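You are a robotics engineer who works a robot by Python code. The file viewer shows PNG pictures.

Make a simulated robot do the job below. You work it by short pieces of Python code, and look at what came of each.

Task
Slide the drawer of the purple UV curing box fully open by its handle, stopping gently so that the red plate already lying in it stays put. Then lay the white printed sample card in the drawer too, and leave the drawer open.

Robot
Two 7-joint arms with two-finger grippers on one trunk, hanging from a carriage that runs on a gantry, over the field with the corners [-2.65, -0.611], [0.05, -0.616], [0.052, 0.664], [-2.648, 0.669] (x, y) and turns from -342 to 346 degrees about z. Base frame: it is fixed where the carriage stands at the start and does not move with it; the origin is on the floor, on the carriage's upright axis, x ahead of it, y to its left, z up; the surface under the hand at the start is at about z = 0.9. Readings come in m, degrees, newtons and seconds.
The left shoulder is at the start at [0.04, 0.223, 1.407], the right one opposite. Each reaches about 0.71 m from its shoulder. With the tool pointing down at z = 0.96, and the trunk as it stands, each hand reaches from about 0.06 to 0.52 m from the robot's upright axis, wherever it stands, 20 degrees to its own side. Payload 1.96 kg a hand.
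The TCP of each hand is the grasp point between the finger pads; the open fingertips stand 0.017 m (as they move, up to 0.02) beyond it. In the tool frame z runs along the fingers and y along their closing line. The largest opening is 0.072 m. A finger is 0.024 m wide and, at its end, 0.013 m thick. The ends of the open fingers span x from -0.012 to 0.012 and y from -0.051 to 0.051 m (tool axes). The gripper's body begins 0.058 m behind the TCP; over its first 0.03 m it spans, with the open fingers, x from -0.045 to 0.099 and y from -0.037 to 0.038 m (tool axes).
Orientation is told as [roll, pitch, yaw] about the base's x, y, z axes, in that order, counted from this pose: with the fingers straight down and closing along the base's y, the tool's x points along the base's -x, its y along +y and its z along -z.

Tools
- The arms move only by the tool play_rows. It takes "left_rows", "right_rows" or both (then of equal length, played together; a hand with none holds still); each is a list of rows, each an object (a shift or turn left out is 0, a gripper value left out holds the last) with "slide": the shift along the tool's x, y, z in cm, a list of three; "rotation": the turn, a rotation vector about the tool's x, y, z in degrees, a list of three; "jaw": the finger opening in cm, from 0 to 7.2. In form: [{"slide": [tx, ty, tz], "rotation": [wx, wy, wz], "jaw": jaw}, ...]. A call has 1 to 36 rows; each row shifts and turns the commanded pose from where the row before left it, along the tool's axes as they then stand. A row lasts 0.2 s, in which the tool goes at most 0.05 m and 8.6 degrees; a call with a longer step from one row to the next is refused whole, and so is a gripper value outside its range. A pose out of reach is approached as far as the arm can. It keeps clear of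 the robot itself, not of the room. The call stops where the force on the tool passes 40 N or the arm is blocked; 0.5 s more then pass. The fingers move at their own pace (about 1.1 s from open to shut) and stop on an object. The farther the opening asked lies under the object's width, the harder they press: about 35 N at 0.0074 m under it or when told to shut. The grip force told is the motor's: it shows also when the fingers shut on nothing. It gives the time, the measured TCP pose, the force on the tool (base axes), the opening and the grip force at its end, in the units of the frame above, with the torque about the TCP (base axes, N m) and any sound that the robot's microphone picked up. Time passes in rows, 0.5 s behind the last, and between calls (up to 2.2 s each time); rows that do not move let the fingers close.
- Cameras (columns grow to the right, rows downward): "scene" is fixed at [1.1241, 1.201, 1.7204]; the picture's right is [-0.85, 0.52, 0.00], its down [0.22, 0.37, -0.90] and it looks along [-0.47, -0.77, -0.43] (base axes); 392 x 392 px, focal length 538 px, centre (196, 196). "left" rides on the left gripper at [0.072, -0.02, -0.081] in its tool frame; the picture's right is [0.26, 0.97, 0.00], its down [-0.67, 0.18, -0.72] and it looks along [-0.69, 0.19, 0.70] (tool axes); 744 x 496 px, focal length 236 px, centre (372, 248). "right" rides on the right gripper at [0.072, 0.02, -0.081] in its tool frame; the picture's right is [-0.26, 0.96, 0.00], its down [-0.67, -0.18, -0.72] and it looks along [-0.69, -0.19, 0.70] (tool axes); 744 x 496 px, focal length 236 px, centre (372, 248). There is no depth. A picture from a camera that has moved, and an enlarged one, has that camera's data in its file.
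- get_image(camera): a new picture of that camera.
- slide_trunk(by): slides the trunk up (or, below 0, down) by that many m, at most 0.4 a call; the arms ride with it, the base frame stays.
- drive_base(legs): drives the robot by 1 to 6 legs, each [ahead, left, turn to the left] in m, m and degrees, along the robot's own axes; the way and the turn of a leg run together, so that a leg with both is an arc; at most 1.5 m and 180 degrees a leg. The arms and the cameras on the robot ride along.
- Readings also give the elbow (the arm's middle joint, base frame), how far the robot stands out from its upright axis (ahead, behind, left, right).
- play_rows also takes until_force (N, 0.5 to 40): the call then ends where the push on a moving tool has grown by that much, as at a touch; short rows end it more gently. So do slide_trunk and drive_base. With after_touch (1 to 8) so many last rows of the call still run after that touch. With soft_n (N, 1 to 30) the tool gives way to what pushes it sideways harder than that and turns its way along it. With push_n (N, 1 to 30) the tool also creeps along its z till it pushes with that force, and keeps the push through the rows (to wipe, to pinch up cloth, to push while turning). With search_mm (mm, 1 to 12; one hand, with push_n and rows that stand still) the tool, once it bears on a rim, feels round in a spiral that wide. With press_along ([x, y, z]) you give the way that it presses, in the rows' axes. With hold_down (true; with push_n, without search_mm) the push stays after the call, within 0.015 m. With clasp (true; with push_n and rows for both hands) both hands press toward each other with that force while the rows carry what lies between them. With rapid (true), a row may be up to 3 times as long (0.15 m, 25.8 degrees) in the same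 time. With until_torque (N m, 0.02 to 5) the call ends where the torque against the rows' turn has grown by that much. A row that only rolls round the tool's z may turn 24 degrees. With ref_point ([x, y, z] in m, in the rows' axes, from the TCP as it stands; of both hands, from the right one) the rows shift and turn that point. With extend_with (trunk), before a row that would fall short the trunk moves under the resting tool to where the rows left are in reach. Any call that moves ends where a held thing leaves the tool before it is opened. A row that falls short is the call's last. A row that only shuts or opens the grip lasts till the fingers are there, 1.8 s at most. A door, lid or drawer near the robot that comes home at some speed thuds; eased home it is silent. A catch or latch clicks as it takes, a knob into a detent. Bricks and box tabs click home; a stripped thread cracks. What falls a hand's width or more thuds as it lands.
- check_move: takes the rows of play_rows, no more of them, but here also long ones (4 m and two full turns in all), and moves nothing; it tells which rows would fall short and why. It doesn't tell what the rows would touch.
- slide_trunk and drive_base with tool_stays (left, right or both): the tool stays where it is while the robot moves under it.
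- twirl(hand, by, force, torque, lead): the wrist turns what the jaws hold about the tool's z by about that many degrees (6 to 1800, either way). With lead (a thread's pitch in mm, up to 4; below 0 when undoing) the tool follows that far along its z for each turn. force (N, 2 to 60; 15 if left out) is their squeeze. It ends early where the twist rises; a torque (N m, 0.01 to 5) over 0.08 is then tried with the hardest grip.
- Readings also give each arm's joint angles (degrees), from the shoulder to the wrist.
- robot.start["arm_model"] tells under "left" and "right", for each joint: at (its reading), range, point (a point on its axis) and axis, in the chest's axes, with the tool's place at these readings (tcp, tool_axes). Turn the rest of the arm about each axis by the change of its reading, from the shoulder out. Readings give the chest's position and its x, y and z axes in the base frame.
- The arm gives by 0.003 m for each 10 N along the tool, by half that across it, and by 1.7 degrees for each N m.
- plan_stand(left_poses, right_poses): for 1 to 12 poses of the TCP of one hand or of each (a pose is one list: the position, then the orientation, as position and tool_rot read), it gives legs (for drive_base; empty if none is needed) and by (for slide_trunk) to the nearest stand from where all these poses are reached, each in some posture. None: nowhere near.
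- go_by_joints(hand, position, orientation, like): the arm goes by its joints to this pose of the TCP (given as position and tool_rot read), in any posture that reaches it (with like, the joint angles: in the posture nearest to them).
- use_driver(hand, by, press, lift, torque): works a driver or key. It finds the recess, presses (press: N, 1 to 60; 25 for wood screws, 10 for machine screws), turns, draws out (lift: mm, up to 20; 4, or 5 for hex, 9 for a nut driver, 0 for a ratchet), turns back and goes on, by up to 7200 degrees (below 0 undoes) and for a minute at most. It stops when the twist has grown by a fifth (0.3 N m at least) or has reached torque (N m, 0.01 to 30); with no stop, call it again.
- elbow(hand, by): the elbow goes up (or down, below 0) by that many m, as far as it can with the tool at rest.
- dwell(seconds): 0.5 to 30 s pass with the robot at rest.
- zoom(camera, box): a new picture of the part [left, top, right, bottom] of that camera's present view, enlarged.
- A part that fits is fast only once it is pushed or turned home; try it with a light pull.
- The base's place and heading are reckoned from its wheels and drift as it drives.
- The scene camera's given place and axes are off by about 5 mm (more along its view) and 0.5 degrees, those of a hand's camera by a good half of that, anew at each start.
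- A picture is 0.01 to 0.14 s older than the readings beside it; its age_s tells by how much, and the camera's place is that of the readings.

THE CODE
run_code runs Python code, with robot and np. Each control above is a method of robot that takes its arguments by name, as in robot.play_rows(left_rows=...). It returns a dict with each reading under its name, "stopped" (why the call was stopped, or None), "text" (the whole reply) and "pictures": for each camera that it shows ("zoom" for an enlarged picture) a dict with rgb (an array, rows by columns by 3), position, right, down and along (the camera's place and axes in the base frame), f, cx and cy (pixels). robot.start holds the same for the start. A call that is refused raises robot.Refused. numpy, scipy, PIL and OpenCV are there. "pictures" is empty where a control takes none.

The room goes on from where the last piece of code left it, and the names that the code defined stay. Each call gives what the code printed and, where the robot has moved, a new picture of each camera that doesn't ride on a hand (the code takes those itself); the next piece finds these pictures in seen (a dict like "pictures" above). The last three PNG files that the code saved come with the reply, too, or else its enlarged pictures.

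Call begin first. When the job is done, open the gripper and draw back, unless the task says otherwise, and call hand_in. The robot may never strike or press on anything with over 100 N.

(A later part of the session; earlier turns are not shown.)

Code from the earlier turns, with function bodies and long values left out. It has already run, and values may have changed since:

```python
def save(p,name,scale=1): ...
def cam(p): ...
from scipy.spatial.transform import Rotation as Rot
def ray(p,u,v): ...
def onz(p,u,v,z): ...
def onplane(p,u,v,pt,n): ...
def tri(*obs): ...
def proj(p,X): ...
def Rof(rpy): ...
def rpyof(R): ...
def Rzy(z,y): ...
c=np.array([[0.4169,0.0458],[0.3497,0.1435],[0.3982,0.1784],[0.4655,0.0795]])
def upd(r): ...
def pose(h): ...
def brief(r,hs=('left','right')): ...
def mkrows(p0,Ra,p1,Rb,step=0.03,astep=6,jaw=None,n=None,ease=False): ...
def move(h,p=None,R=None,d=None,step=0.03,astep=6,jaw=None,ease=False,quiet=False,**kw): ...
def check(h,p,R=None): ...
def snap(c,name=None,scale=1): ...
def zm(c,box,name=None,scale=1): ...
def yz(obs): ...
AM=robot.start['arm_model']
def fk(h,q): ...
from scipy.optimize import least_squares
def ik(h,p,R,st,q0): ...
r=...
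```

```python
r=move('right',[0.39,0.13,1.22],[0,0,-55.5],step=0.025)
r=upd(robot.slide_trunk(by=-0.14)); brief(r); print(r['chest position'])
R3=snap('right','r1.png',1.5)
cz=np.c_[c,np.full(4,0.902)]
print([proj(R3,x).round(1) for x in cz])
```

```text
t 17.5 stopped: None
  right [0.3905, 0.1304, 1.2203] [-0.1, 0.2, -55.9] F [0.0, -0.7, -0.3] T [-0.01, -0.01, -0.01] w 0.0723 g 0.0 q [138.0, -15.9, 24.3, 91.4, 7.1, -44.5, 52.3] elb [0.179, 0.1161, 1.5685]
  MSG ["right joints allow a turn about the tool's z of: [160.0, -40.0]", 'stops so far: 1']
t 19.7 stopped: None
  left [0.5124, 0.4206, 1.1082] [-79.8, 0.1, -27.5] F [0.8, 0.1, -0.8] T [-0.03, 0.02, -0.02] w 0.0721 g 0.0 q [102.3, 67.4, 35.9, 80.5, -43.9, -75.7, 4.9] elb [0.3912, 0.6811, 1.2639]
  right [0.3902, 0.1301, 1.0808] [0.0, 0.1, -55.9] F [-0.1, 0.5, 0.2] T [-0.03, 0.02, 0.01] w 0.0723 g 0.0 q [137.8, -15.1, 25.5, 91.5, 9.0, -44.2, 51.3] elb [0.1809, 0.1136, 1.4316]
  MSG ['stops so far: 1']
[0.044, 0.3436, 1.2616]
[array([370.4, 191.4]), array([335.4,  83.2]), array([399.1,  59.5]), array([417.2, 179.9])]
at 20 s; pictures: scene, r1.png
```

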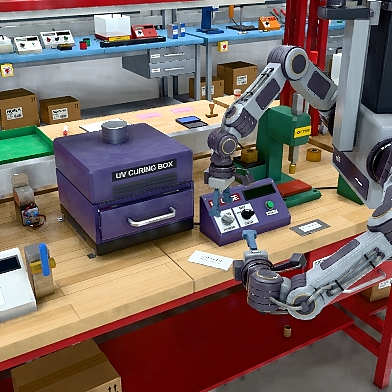

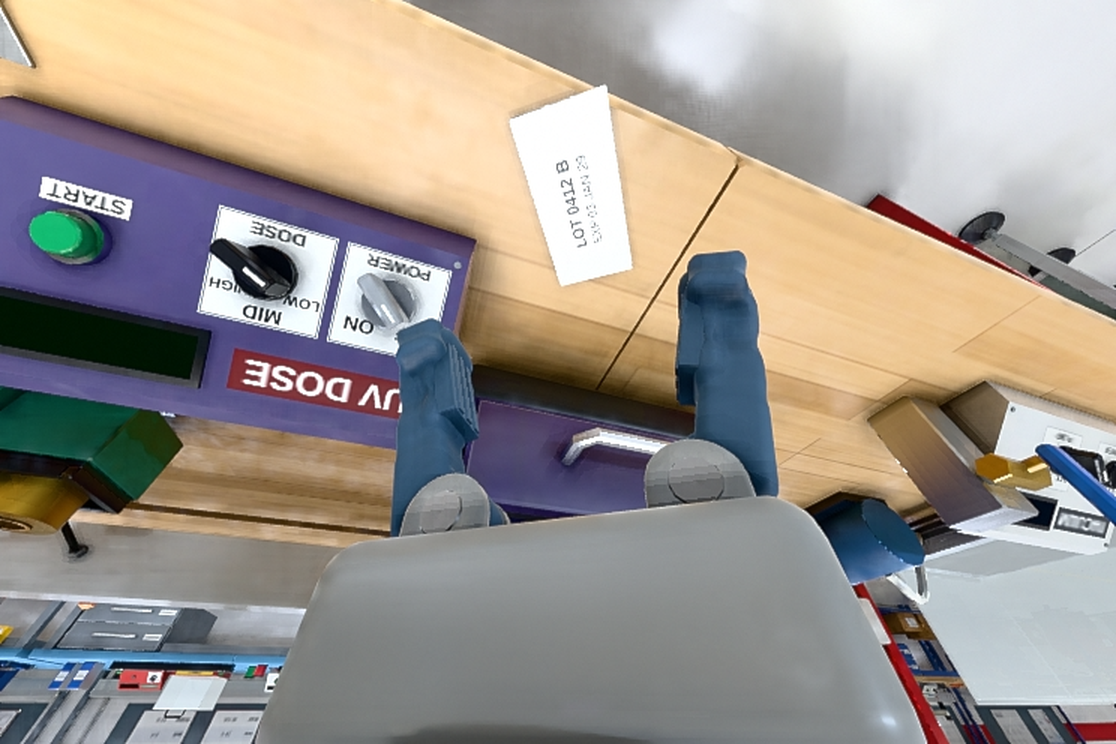

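```python
pts=np.array([(560,286),(509,119),(606,85),(633,268)])/1.5
C=np.array([onz(R3,*p,0.902) for p in pts]);print(C.round(4),C.mean(0))
def cardinfo(C):
    e=(C[1]-C[0]+C[2]-C[3])/2; w=(C[3]-C[0]+C[2]-C[1])/2
    print('centre',C.mean(0).round(4),'len',np.linalg.norm(e).round(4),'wid',np.linalg.norm(w).round(4),'yaw',(np.degrees(np.arctan2(e[1],e[0]))-180).round(1),(np.degrees(np.arctan2(w[1],w[0]))-90).round(1))
cardinfo(C)
m=C.mean(0)
check('right',[m[0],m[1],0.917],[0,0,-55.5])
r=move('right',[m[0],m[1],0.97],[0,0,-55.5],step=0.02,ease=True)
R4=snap('right','r1.png',1.5)
Z8=zm('right',[240,70,540,310],'z1.png',1.5)
```

```text
[[0.42   0.048  0.902 ]
 [0.3524 0.1475 0.902 ]
 [0.4014 0.1815 0.902 ]
 [0.4703 0.0829 0.902 ]] [0.41103522 0.11497488 0.902     ]
centre [0.411 0.115 0.902] len 0.1203 wid 0.0604 yaw -55.5 -55.2
check right 5 every row is in reach
t 21.9 stopped: None
  right [0.4111, 0.1174, 0.9691] [0.2, -0.1, -55.4] F [-0.7, -0.4, 0.1] T [-0.03, 0.02, 0.0] w 0.0723 g 0.0 q [114.6, -17.0, 21.9, 77.5, 16.3, -35.3, 43.1] elb [0.224, 0.099, 1.3409]
  MSG ["right joints allow a turn about the tool's z of: [170.0, -220.0]", 'stops so far: 1']
at 22 s; pictures: scene, r1.png, z1.png
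```

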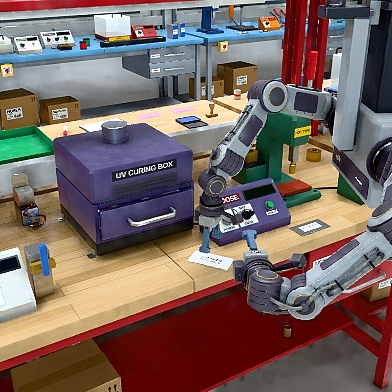

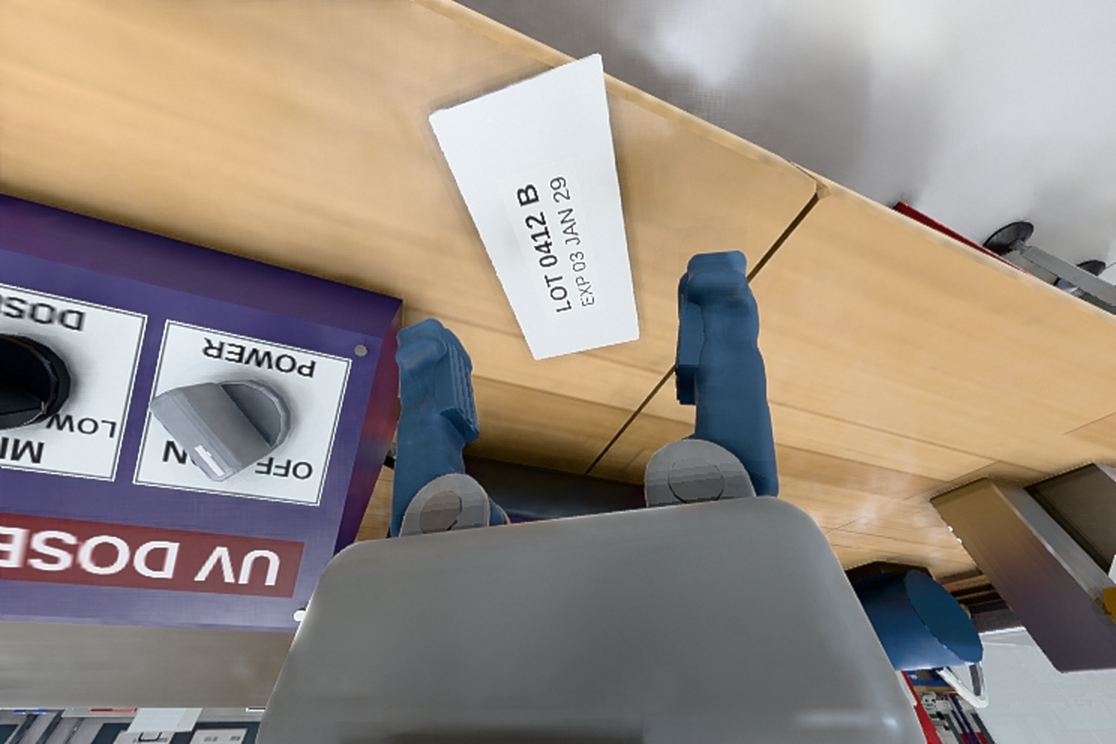

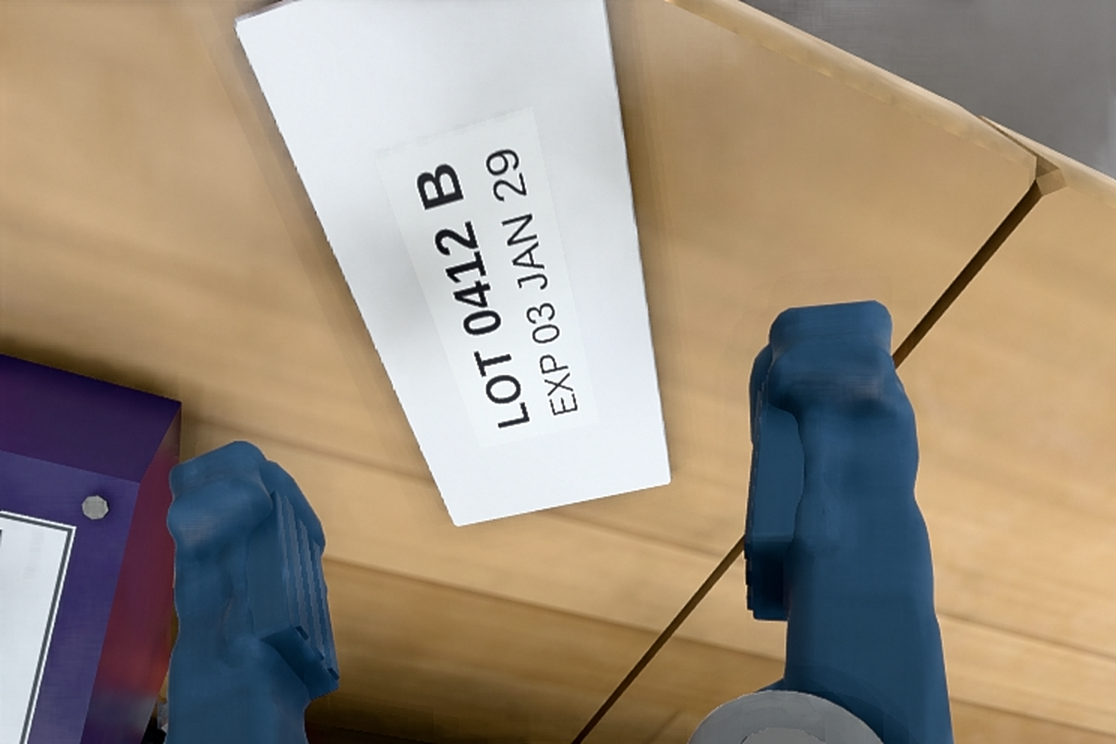

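```python
pts4=np.array([(536,360),(428,117),(601,53),(639,339)])/1.5
C=np.array([onz(R4,*p,0.902) for p in pts4]);cardinfo(C)
for a,b in zip(pts,pts4): print(tri((R3,*a),(R4,*b)))
m=C.mean(0)
r=move('right',[m[0],m[1],0.928],[0,0,-55.4],step=0.01,ease=True,until_force=5)
R5=snap('right','r1.png',1.5)
Z8=zm('scene',[180,215,250,285],'z1.png',2)
```

```text
centre [0.4106 0.1132 0.902 ] len 0.1198 wid 0.0595 yaw -55.3 -54.9
(array([0.4197, 0.0495, 0.9047]), [0.0002, 0.0002])
(array([0.3531, 0.1478, 0.9083]), [0.001, 0.001])
(array([0.4042, 0.1794, 0.8776]), [0.0006, 0.0006])
(array([0.4678, 0.0838, 0.9055]), [0.0012, 0.0012])
t 24.2 stopped: None
  right [0.4112, 0.1112, 0.9284] [0.2, -0.2, -55.5] F [-0.6, 0.1, -0.1] T [0.01, 0.02, -0.02] w 0.0723 g 0.1 q [106.8, -16.6, 21.2, 72.6, 18.7, -32.5, 40.0] elb [0.2332, 0.0921, 1.3077]
  MSG ["right joints allow a turn about the tool's z of: [180.0, -220.0]", 'stops so far: 1']
at 24 s; pictures: scene, r1.png, z1.png
```

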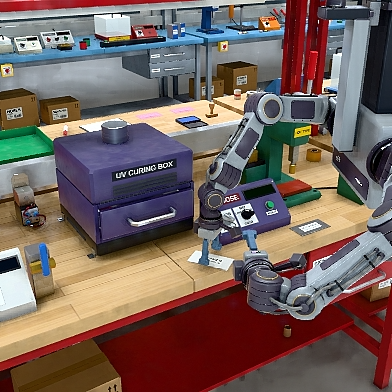

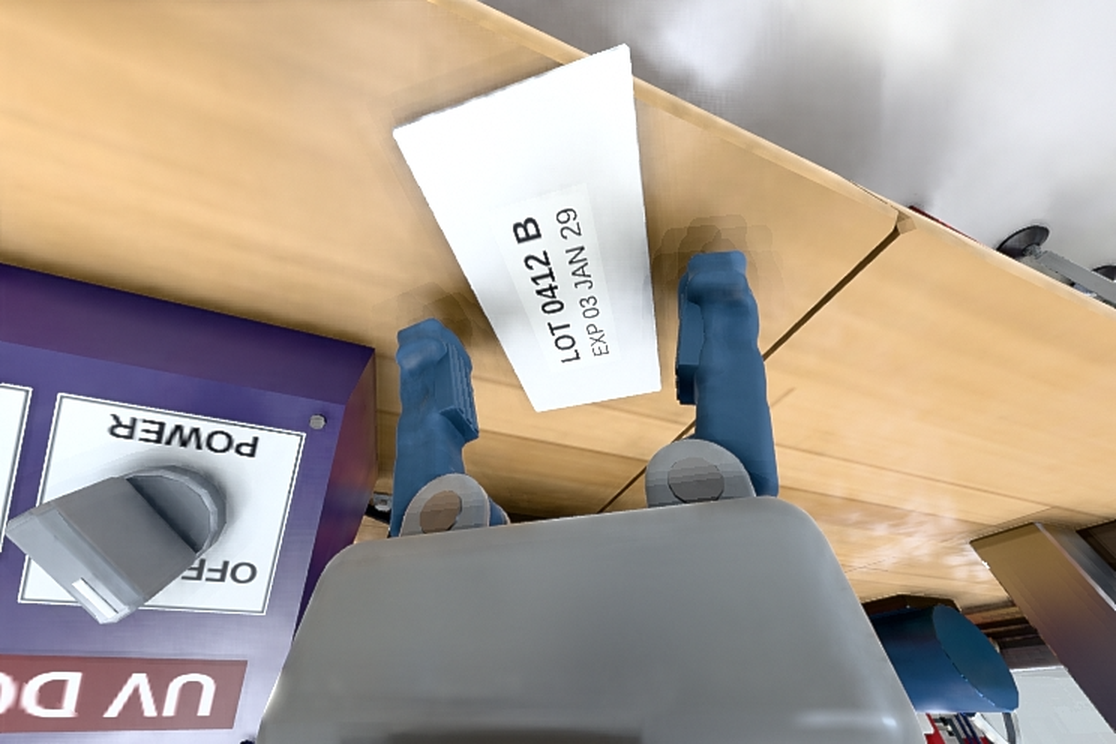

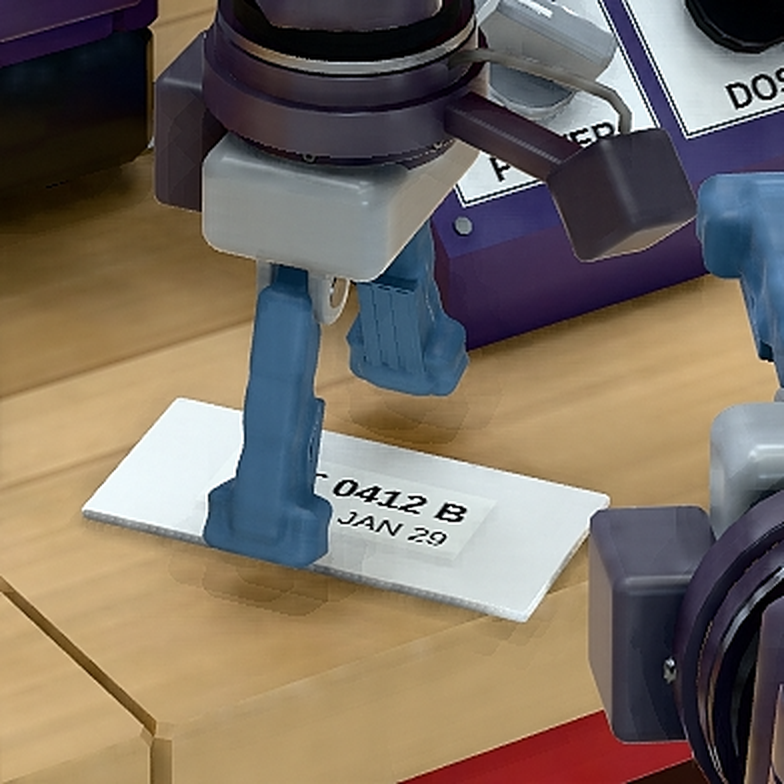

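```python
pts5=np.array([(537,412),(393,130),(627,43),(661,390)])/1.5
C=np.array([onz(R5,*p,0.903) for p in pts5]);cardinfo(C)
m=C.mean(0)
r=move('right',[m[0],m[1],0.924],[0,0,-55.4],step=0.003)
r=move('right',d=[0,0,-0.012],step=0.001,until_force=2.5)
R6=snap('right','r1.png',1.5)
Z8=zm('scene',[180,215,250,285],'z1.png',2)
```

```text
centre [0.4097 0.1159 0.903 ] len 0.1196 wid 0.059 yaw -55.2 -54.7
t 25.3 stopped: None
  right [0.4086, 0.1154, 0.9233] [-0.2, 0.2, -55.5] F [-0.7, 0.1, 0.4] T [-0.02, -0.02, 0.0] w 0.0723 g 0.1 q [105.9, -17.1, 21.3, 72.1, 18.8, -32.5, 40.2] elb [0.2356, 0.0941, 1.3044]
  MSG ["right joints allow a turn about the tool's z of: [180.0, -220.0]", 'stops so far: 1']
t 27.7 stopped: stopped in row 10 (right hand): the force on the tool changed by as much as was asked; the commanded pose now lies on the row's line, as far along as the tool got
  right [0.4087, 0.1155, 0.9175] [-0.2, 0.2, -55.5] F [0.4, 1.0, -1.0] T [-0.01, -0.02, 0.01] w 0.0723 g 0.1 q [104.7, -17.3, 20.8, 71.2, 18.7, -32.2, 40.1] elb [0.2346, 0.0953, 1.2978]
  MSG ["right joints allow a turn about the tool's z of: [190.0, -220.0]", 'stops so far: 1', "stopped in row 10 (right hand): the force on the tool changed by as much as was asked; the commanded pose now lies on the row's line, as far along as the tool got"]
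at 28 s; pictures: scene, r1.png, z1.png
```

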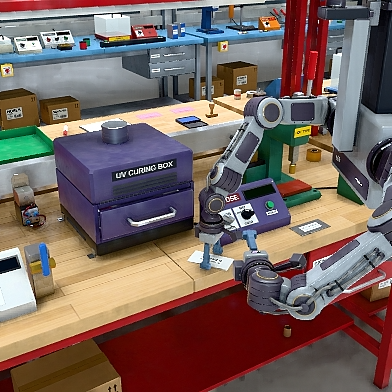

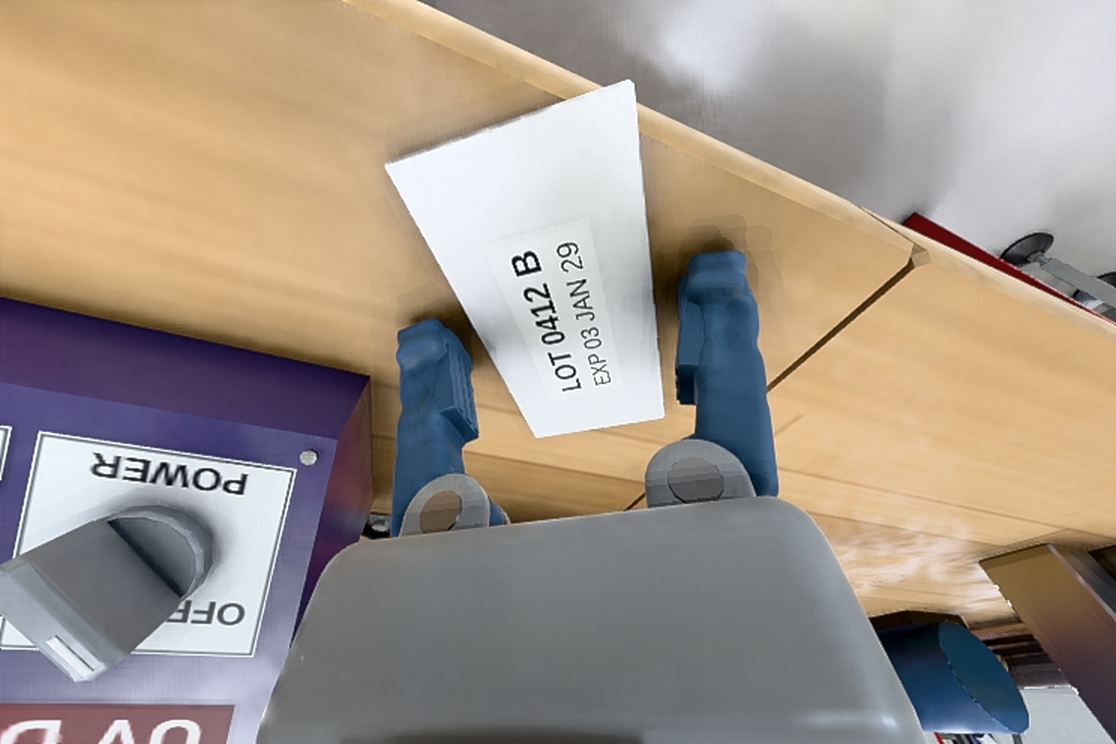

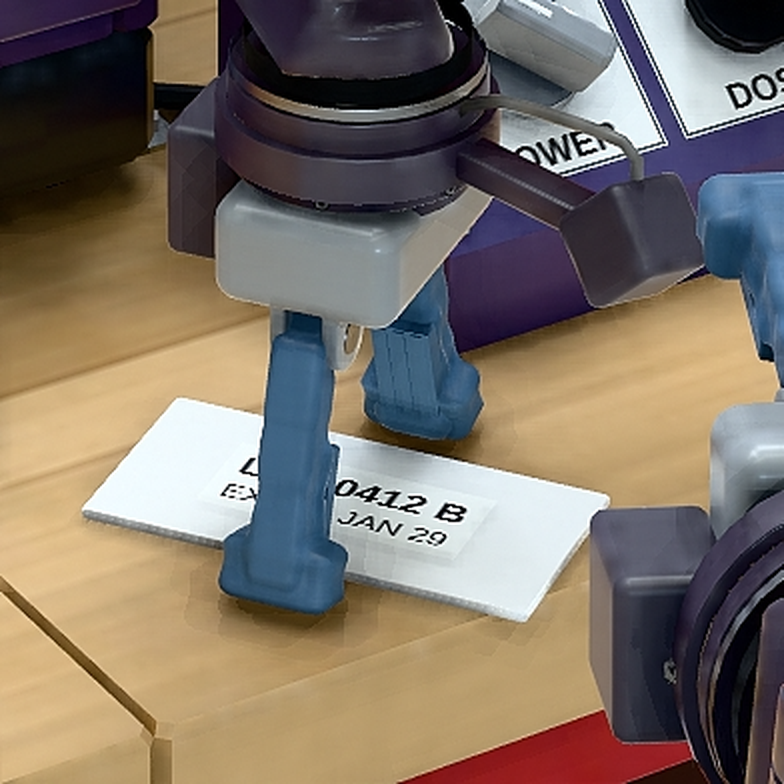

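```python
r=upd(robot.play_rows(right_rows=[{'jaw':6.5}]*5,push_n=3)); brief(r,('right',))
Z8=zm('right',[240,110,540,310],'z1.png',1.5)
r=upd(robot.play_rows(right_rows=[{'jaw':6.1}]*3+[{'jaw':5.7}]*3+[{'jaw':5.3}]*4,push_n=3)); brief(r,('right',))
Z8=zm('right',[240,110,540,310],'z2.png',1.5)
Z8=zm('scene',[180,215,250,285],'z3.png',2)
```

```text
t 29.3 stopped: None
  right [0.4095, 0.1166, 0.9177] [0.1, 0.2, -55.3] F [0.9, -0.3, 3.4] T [0.02, -0.06, -0.01] w 0.0651 g 0.8 q [104.8, -17.3, 20.9, 71.3, 18.7, -32.1, 40.1] elb [0.238, 0.0943, 1.2981]
  MSG ["right joints allow a turn about the tool's z of: [190.0, -220.0]", 'stops so far: 1']
t 32.3 stopped: None
  right [0.4097, 0.1159, 0.9213] [-0.2, 0.5, -55.3] F [0.2, -0.1, 4.8] T [0.0, -0.06, 0.0] w 0.0527 g 1.3 q [105.3, -17.1, 21.1, 71.5, 18.7, -32.8, 40.1] elb [0.2351, 0.0952, 1.3036]
  MSG ["right joints allow a turn about the tool's z of: [180.0, -220.0]", 'stops so far: 1']
at 32 s; pictures: scene, z1.png, z2.png, z3.png
```

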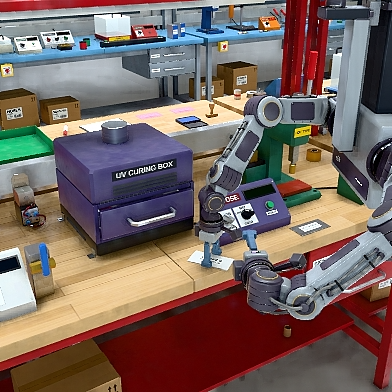

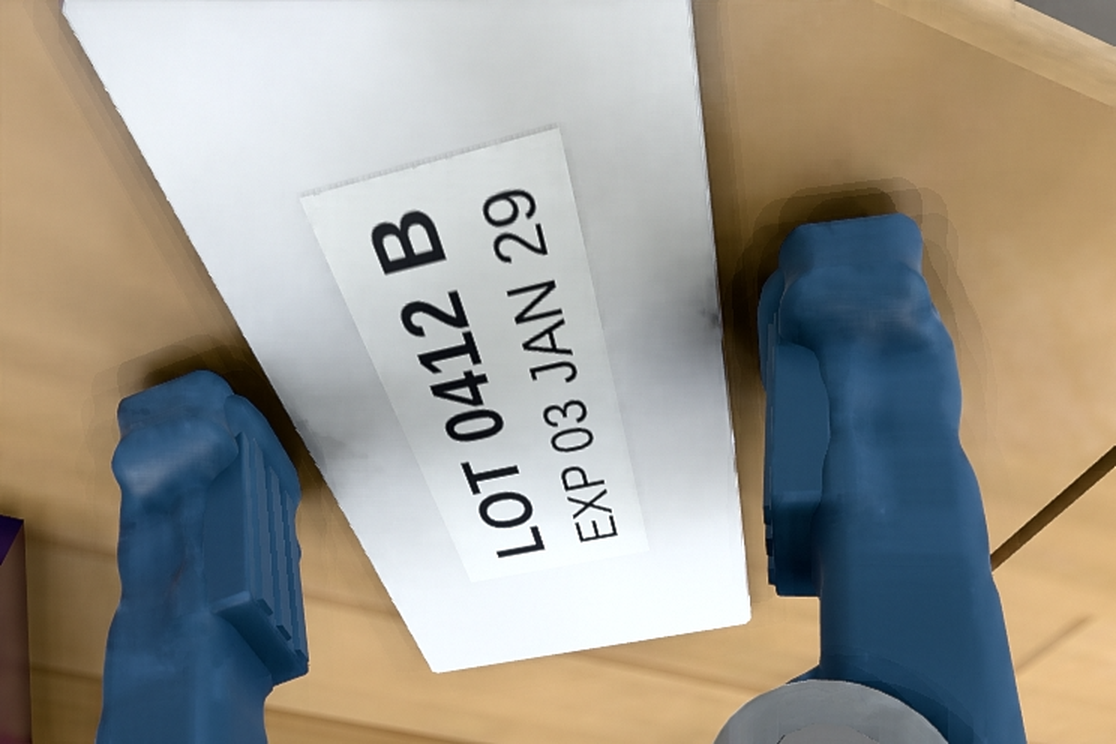

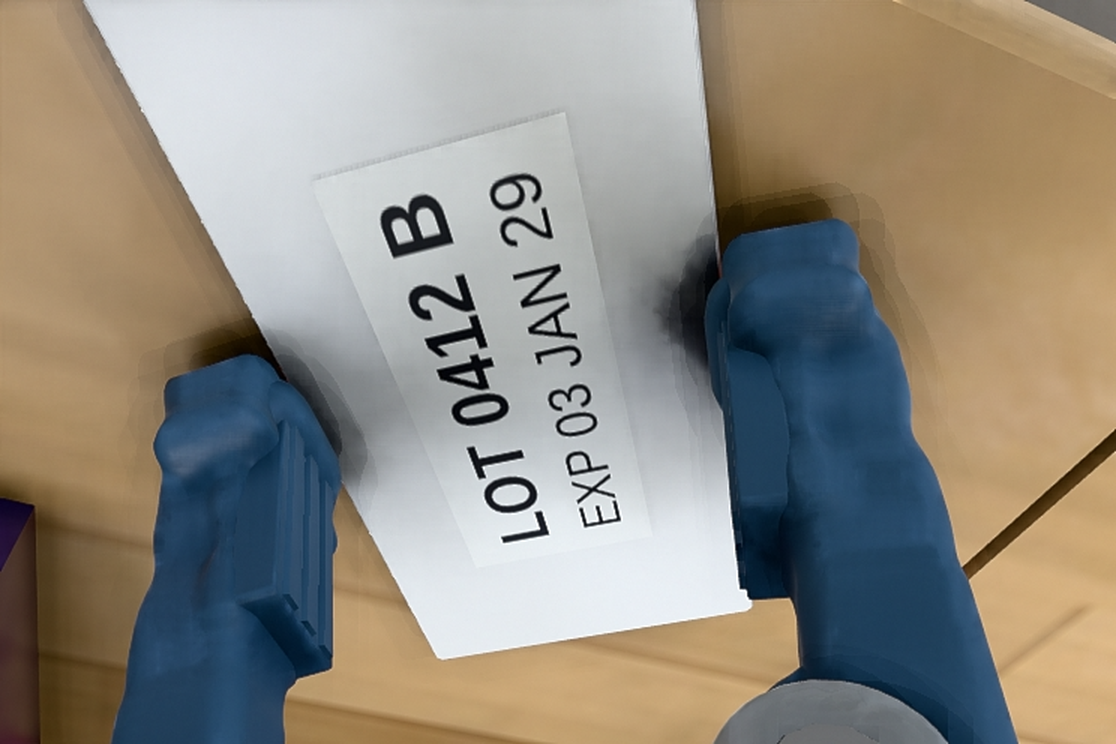

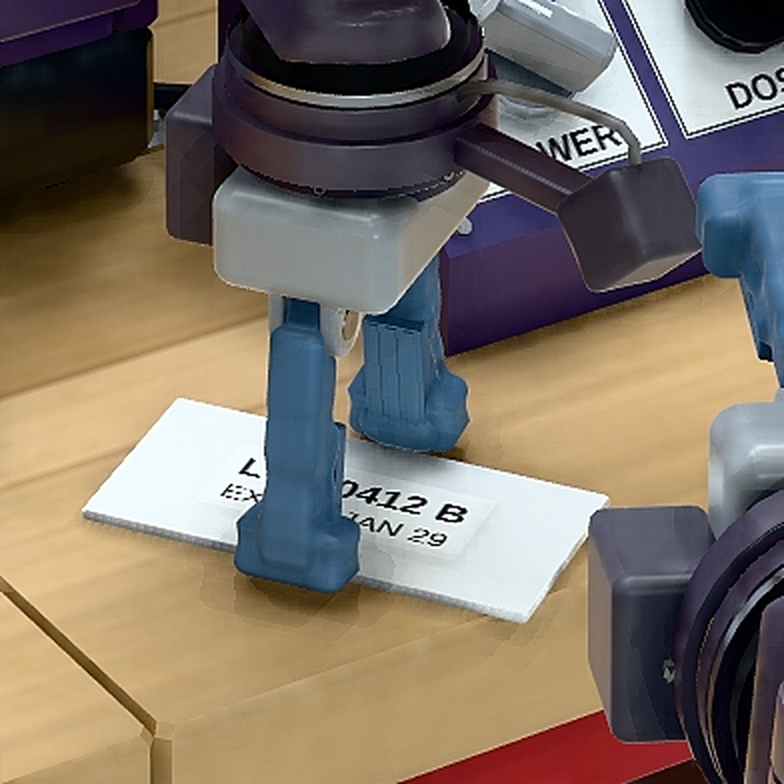

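```python
Z8=zm('right',[270,190,360,250],'z1.png',1.5)
Z8=zm('scene',[195,245,225,275],'z2.png',2)
print(cam(Z8))
```

```text
{'position': [1.1241, 1.201, 1.7204], 'right': [-0.8531, 0.5217, 0.0], 'down': [0.2235, 0.3655, -0.9036], 'along': [-0.4714, -0.7709, -0.4284], 'f': 7036.5, 'cx': 13.1, 'cy': -640.3, 'age_s': 0.044, 'rgb': (392, 392, 3)}
at 32 s; pictures: z1.png, z2.png
```

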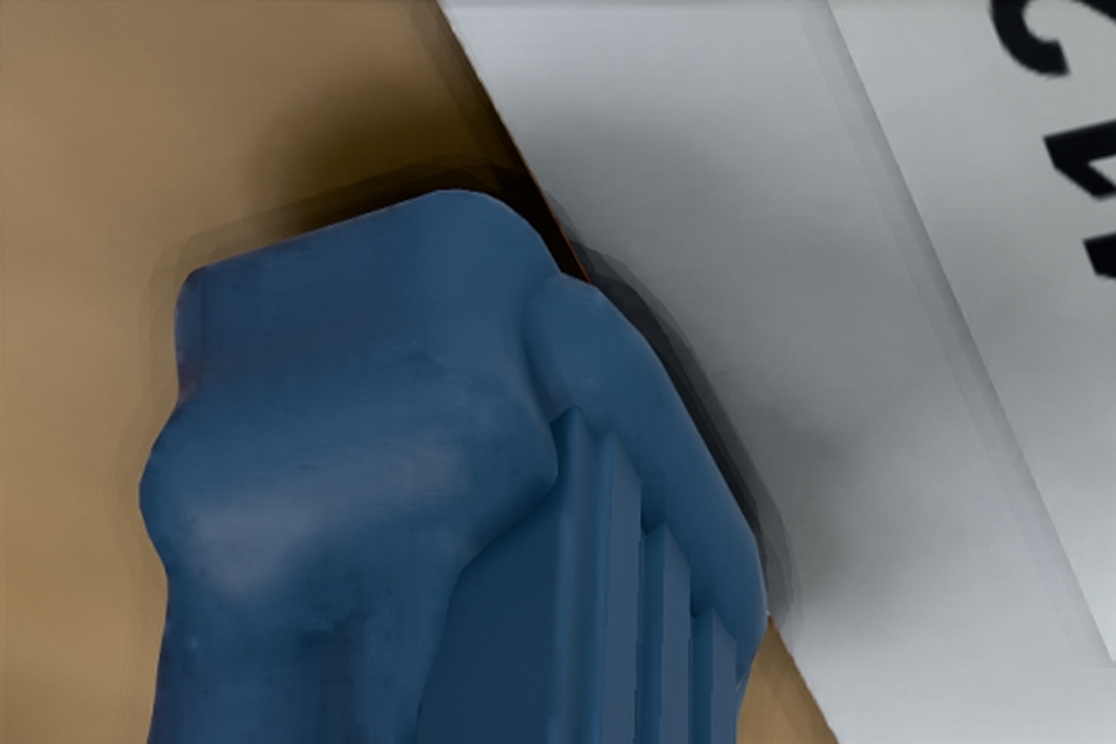

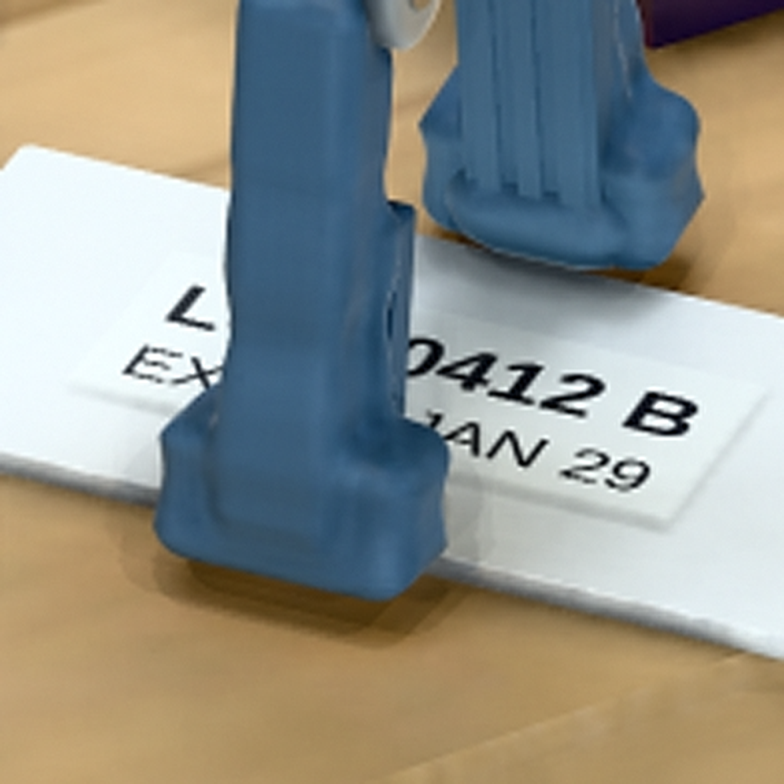

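```python
for uv in [(380,0),(500,52),(700,135),(860,208),(560,98),(645,135),(880,250)]: print(uv,onz(R6,uv[0]/1.5,uv[1]/1.5,0.9).round(4))
r=move('right',d=[0,0,0.008],step=0.004)
p,R=pose('right')
r=move('right',p=p-R[:,0]*0.008,step=0.002,jaw=3.6)
r=move('right',d=[0,0,-0.012],step=0.001,until_force=3)
print(check('right',[0.41,0.15,0.922],[0,0,-90])['stopped'])
p,R=pose('right')
rows=mkrows(p,R,p+[0,0,0],Rof([0,0,-72]),n=10)
r=upd(robot.play_rows(right_rows=[{}]*3+rows,push_n=4)); brief(r,('right',))
R7=snap('right','r1.png',1.5)
```

```text
(380, 0) [0.3498 0.175  0.9   ]
(500, 52) [0.3733 0.1754 0.9   ]
(700, 135) [0.4213 0.1769 0.9   ]
(860, 208) [0.4721 0.1772 0.9   ]
(560, 98) [0.3877 0.1724 0.9   ]
(645, 135) [0.409  0.1726 0.9   ]
(880, 250) [0.4885 0.1703 0.9   ]
t 33.3 stopped: None
  right [0.4085, 0.1154, 0.9289] [-0.2, 0.5, -55.2] F [-0.5, 0.0, -0.6] T [-0.05, 0.0, -0.01] w 0.0524 g 0.1 q [106.9, -16.8, 21.7, 72.9, 18.9, -32.8, 40.3] elb [0.2326, 0.0956, 1.3085]
  MSG ["right joints allow a turn about the tool's z of: [180.0, -220.0]", 'stops so far: 1']
t 34.5 stopped: None
  right [0.4124, 0.1093, 0.9286] [-0.2, 0.4, -55.4] F [0.4, 0.9, -0.5] T [-0.03, 0.01, 0.0] w 0.0365 g 0.1 q [106.1, -16.6, 20.8, 70.8, 18.6, -34.2, 39.4] elb [0.232, 0.0924, 1.304]
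  MSG ["right joints allow a turn about the tool's z of: [190.0, -220.0]", 'stops so far: 1']
t 36.9 stopped: stopped in row 10 (right hand): the force on the tool changed by as much as was asked; the commanded pose now lies on the row's line, as far along as the tool got
  right [0.4127, 0.1096, 0.9237] [-0.3, 0.4, -55.3] F [0.0, -0.6, 0.1] T [-0.02, 0.0, 0.01] w 0.0365 g 0.0 q [104.9, -16.8, 20.4, 69.9, 18.5, -33.9, 39.3] elb [0.2346, 0.0911, 1.301]
  MSG ["right joints allow a turn about the tool's z of: [190.0, -220.0]", 'stops so far: 1', "stopped in row 10 (right hand): the force on the tool changed by as much as was asked; the commanded pose now lies on the row's line, as far along as the tool got"]
check right 5 every row is in reach
None
t 39.9 stopped: None
  right [0.4132, 0.1097, 0.9235] [0.2, -0.2, -71.6] F [-1.0, -0.2, 5.1] T [-0.02, 0.02, 0.02] w 0.0365 g 0.1 q [104.1, -15.1, 24.4, 69.9, 24.0, -31.9, 51.8] elb [0.2345, 0.0872, 1.2979]
  MSG ["right joints allow a turn about the tool's z of: [170.0, -240.0]", 'stops so far: 1']
at 40 s; pictures: scene, r1.png
```

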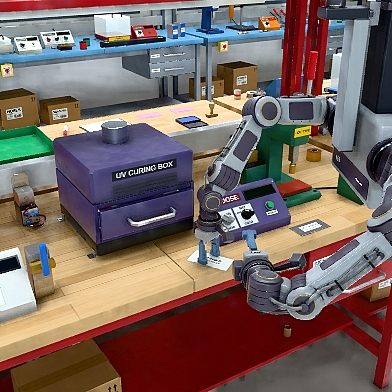

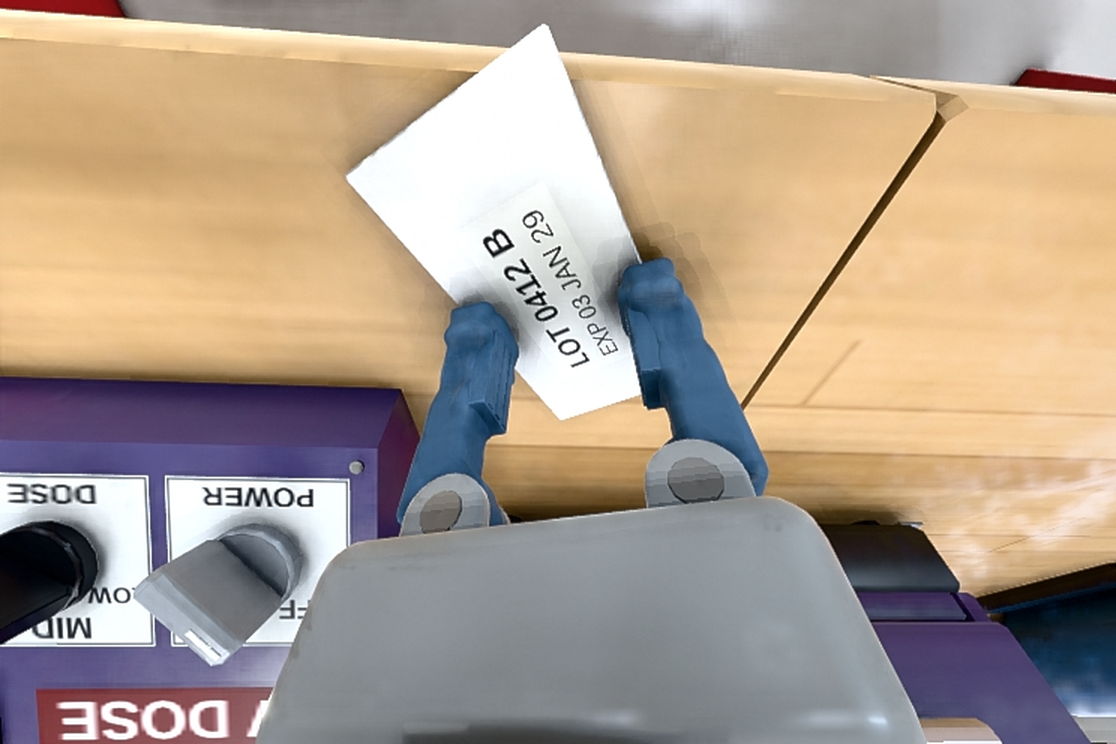

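```python
P=np.array([onz(R7,u/1.5,v/1.5,0.903) for u,v in [(561,420),(346,177),(545,23)]]);print(P.round(4),(P[0]+P[2])/2)
e=P[1]-P[0];yaw=np.degrees(np.arctan2(e[1],e[0]))-180;print(yaw)
r=move('right',d=[0,0,0.012],step=0.004)
m=(P[0]+P[2])/2
r=move('right',[m[0],m[1],0.934],[0,0,yaw],step=0.003,astep=3,jaw=7.2)
R8=snap('right','r1.png',1.5)
```

```text
[[0.4186 0.0474 0.903 ]
 [0.3567 0.1492 0.903 ]
 [0.4071 0.1803 0.903 ]] [0.41288424 0.11385074 0.903     ]
-58.703418579503335
t 41.1 stopped: None
  right [0.4131, 0.1107, 0.9343] [0.2, -0.3, -71.7] F [0.3, 0.0, 0.2] T [0.03, -0.01, 0.02] w 0.0365 g 0.0 q [106.2, -14.6, 25.3, 71.7, 24.3, -32.3, 52.2] elb [0.2315, 0.0851, 1.3073]
  MSG ["right joints allow a turn about the tool's z of: [170.0, -240.0]", 'stops so far: 1']
t 42.7 stopped: None
  right [0.4128, 0.1132, 0.9336] [0.1, -0.1, -58.9] F [0.6, -0.1, 0.2] T [0.01, 0.0, 0.01] w 0.0722 g 0.1 q [106.9, -16.2, 22.5, 72.0, 20.3, -33.2, 42.4] elb [0.2333, 0.093, 1.3089]
  MSG ["right joints allow a turn about the tool's z of: [180.0, -230.0]", 'stops so far: 1']
at 43 s; pictures: scene, r1.png
```

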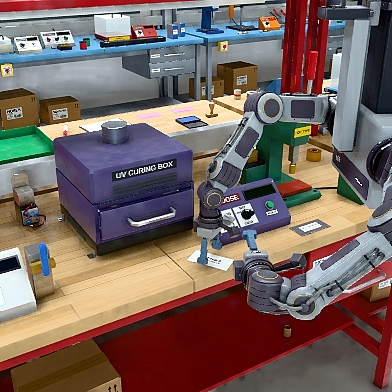

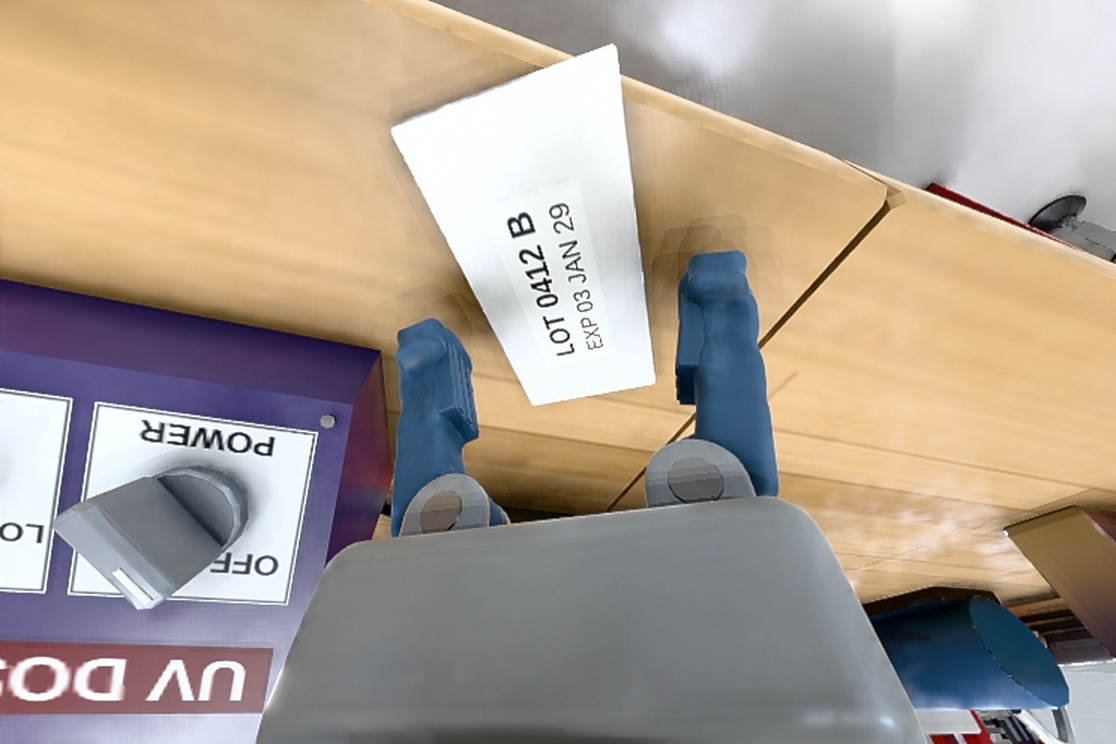

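```python
r=move('right',[m[0],m[1],0.922],[0,0,yaw],step=0.003)
r=move('right',d=[0,0,-0.008],step=0.0007,until_force=2.5)
for j in [6.5,6.1,5.75]:
    r=upd(robot.play_rows(right_rows=[{'jaw':j}]*4)); brief(r,('right',))
Z8=zm('right',[240,110,540,310],'z1.png',1.5)
```

```text
t 44.0 stopped: None
  right [0.4145, 0.1134, 0.9219] [0.1, -0.1, -58.9] F [1.2, -0.3, 0.0] T [0.0, 0.05, 0.01] w 0.0722 g 0.1 q [104.6, -16.8, 21.7, 70.0, 20.2, -32.9, 42.3] elb [0.2351, 0.0929, 1.2956]
  MSG ["right joints allow a turn about the tool's z of: [180.0, -220.0]", 'stops so far: 1']
t 46.2 stopped: stopped in row 9 (right hand): the force on the tool changed by as much as was asked; the commanded pose now lies on the row's line, as far along as the tool got
  right [0.4135, 0.1129, 0.9178] [0.0, -0.1, -58.9] F [-0.5, -0.5, 0.4] T [-0.03, 0.02, 0.0] w 0.0722 g 0.0 q [103.8, -17.0, 21.5, 69.4, 20.2, -32.7, 42.2] elb [0.2375, 0.0947, 1.2957]
  MSG ["right joints allow a turn about the tool's z of: [190.0, -220.0]", 'stops so far: 1', "stopped in row 9 (right hand): the force on the tool changed by as much as was asked; the commanded pose now lies on the row's line, as far along as the tool got"]
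t 47.6 stopped: None
  right [0.4141, 0.1131, 0.9179] [0.0, -0.1, -58.9] F [-0.8, 0.3, 2.9] T [0.02, 0.01, 0.0] w 0.0646 g 0.1 q [104.0, -16.9, 21.5, 69.5, 20.2, -32.8, 42.2] elb [0.2358, 0.0894, 1.2938]
  MSG ["right joints allow a turn about the tool's z of: [190.0, -220.0]", 'stops so far: 1']
t 48.8 stopped: None
  right [0.4145, 0.1131, 0.9183] [-0.1, 0.0, -58.8] F [1.4, -0.5, 3.3] T [-0.02, -0.01, 0.05] w 0.0608 g 0.1 q [104.0, -17.0, 21.5, 69.6, 20.2, -32.8, 42.1] elb [0.2358, 0.0894, 1.2938]
  MSG ["right joints allow a turn about the tool's z of: [190.0, -220.0]", 'stops so far: 1']
t 50.0 stopped: None
  right [0.4151, 0.1136, 0.9189] [0.0, 0.2, -58.8] F [1.8, 0.5, 3.9] T [0.0, -0.07, 0.01] w 0.0571 g 0.3 q [103.9, -16.9, 21.5, 69.2, 20.1, -33.3, 42.0] elb [0.2361, 0.0933, 1.2963]
  MSG ["right joints allow a turn about the tool's z of: [190.0, -220.0]", 'stops so far: 1']
at 50 s; pictures: scene, z1.png
```

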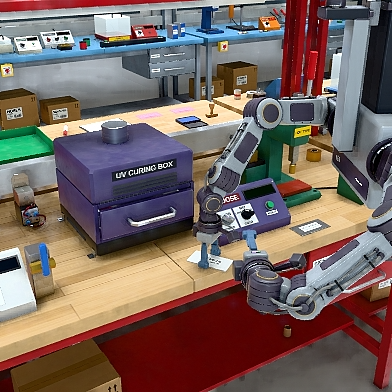

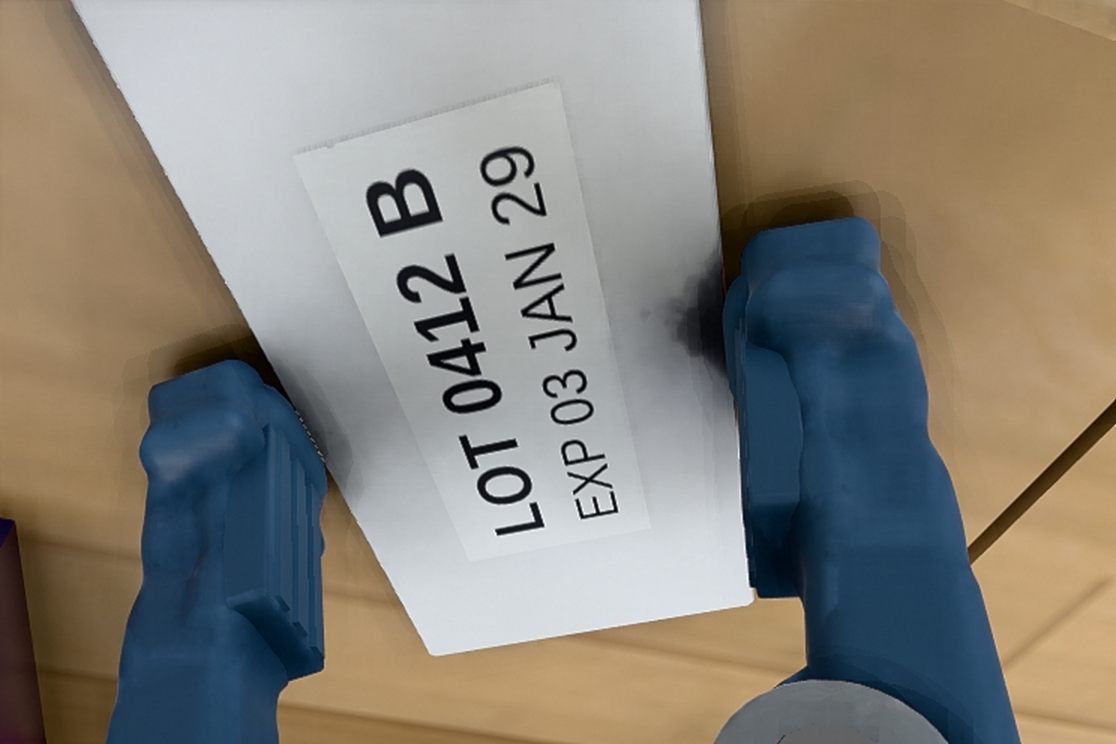

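```python
r=upd(robot.play_rows(right_rows=[{'jaw':5.4}]*4)); brief(r,('right',))
Z8=zm('right',[240,110,540,310],'z1.png',1.5)
Z8=zm('scene',[190,240,235,280],'z2.png',2)
```

```text
t 51.2 stopped: None
  right [0.4141, 0.113, 0.9212] [0.1, 0.2, -58.8] F [-1.3, 1.2, 9.9] T [0.03, 0.01, -0.02] w 0.0537 g 1.8 q [104.3, -16.7, 21.7, 69.6, 20.0, -33.1, 42.0] elb [0.2361, 0.0893, 1.3013]
  MSG ["right joints allow a turn about the tool's z of: [190.0, -220.0]", 'stops so far: 1']
at 51 s; pictures: scene, z1.png, z2.png
```

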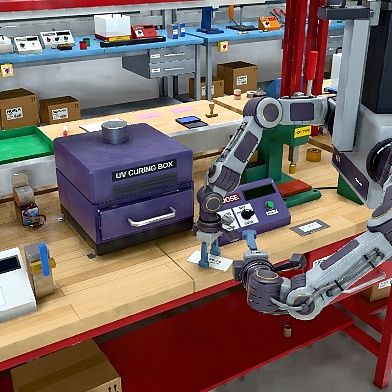

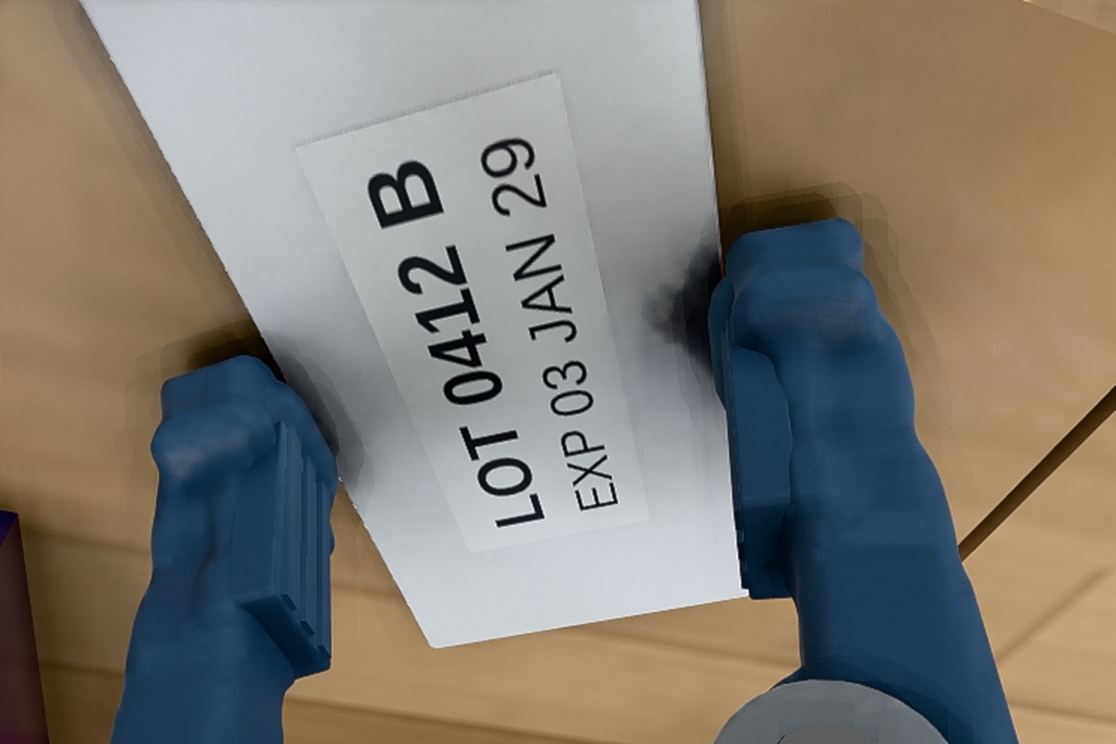

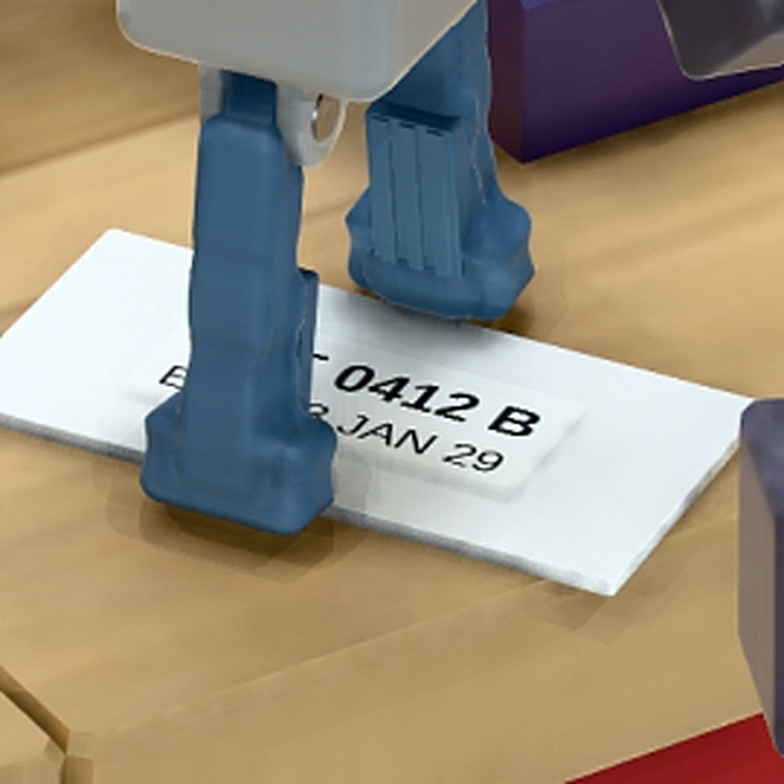

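```python
r=upd(robot.play_rows(right_rows=[{'jaw':7.2}]*4)); brief(r,('right',))
p,R=pose('right')
r=move('right',[0.4135,0.113,p[2]],[0,0,-95],astep=2.5,until_force=6)
R9=snap('right','r1.png',1.5)
```

```text
t 53.0 stopped: None
  right [0.4137, 0.1131, 0.9207] [0.1, 0.2, -58.8] F [-0.2, 1.1, 0.0] T [0.03, -0.02, 0.01] w 0.072 g 0.0 q [104.2, -16.8, 21.6, 69.5, 20.1, -33.2, 42.0] elb [0.2361, 0.0893, 1.3013]
  MSG ["right joints allow a turn about the tool's z of: [190.0, -220.0]", 'stops so far: 1']
t 56.5 stopped: None
  right [0.413, 0.1134, 0.9183] [0.0, 0.0, -94.6] F [-0.5, -0.7, 1.8] T [-0.02, 0.0, 0.04] w 0.072 g 0.0 q [101.2, -13.1, 30.1, 67.6, 31.8, -30.5, 69.2] elb [0.234, 0.0793, 1.2859]
  MSG ["right joints allow a turn about the tool's z of: [150.0, -260.0]", 'stops so far: 1']
at 57 s; pictures: scene, r1.png
```

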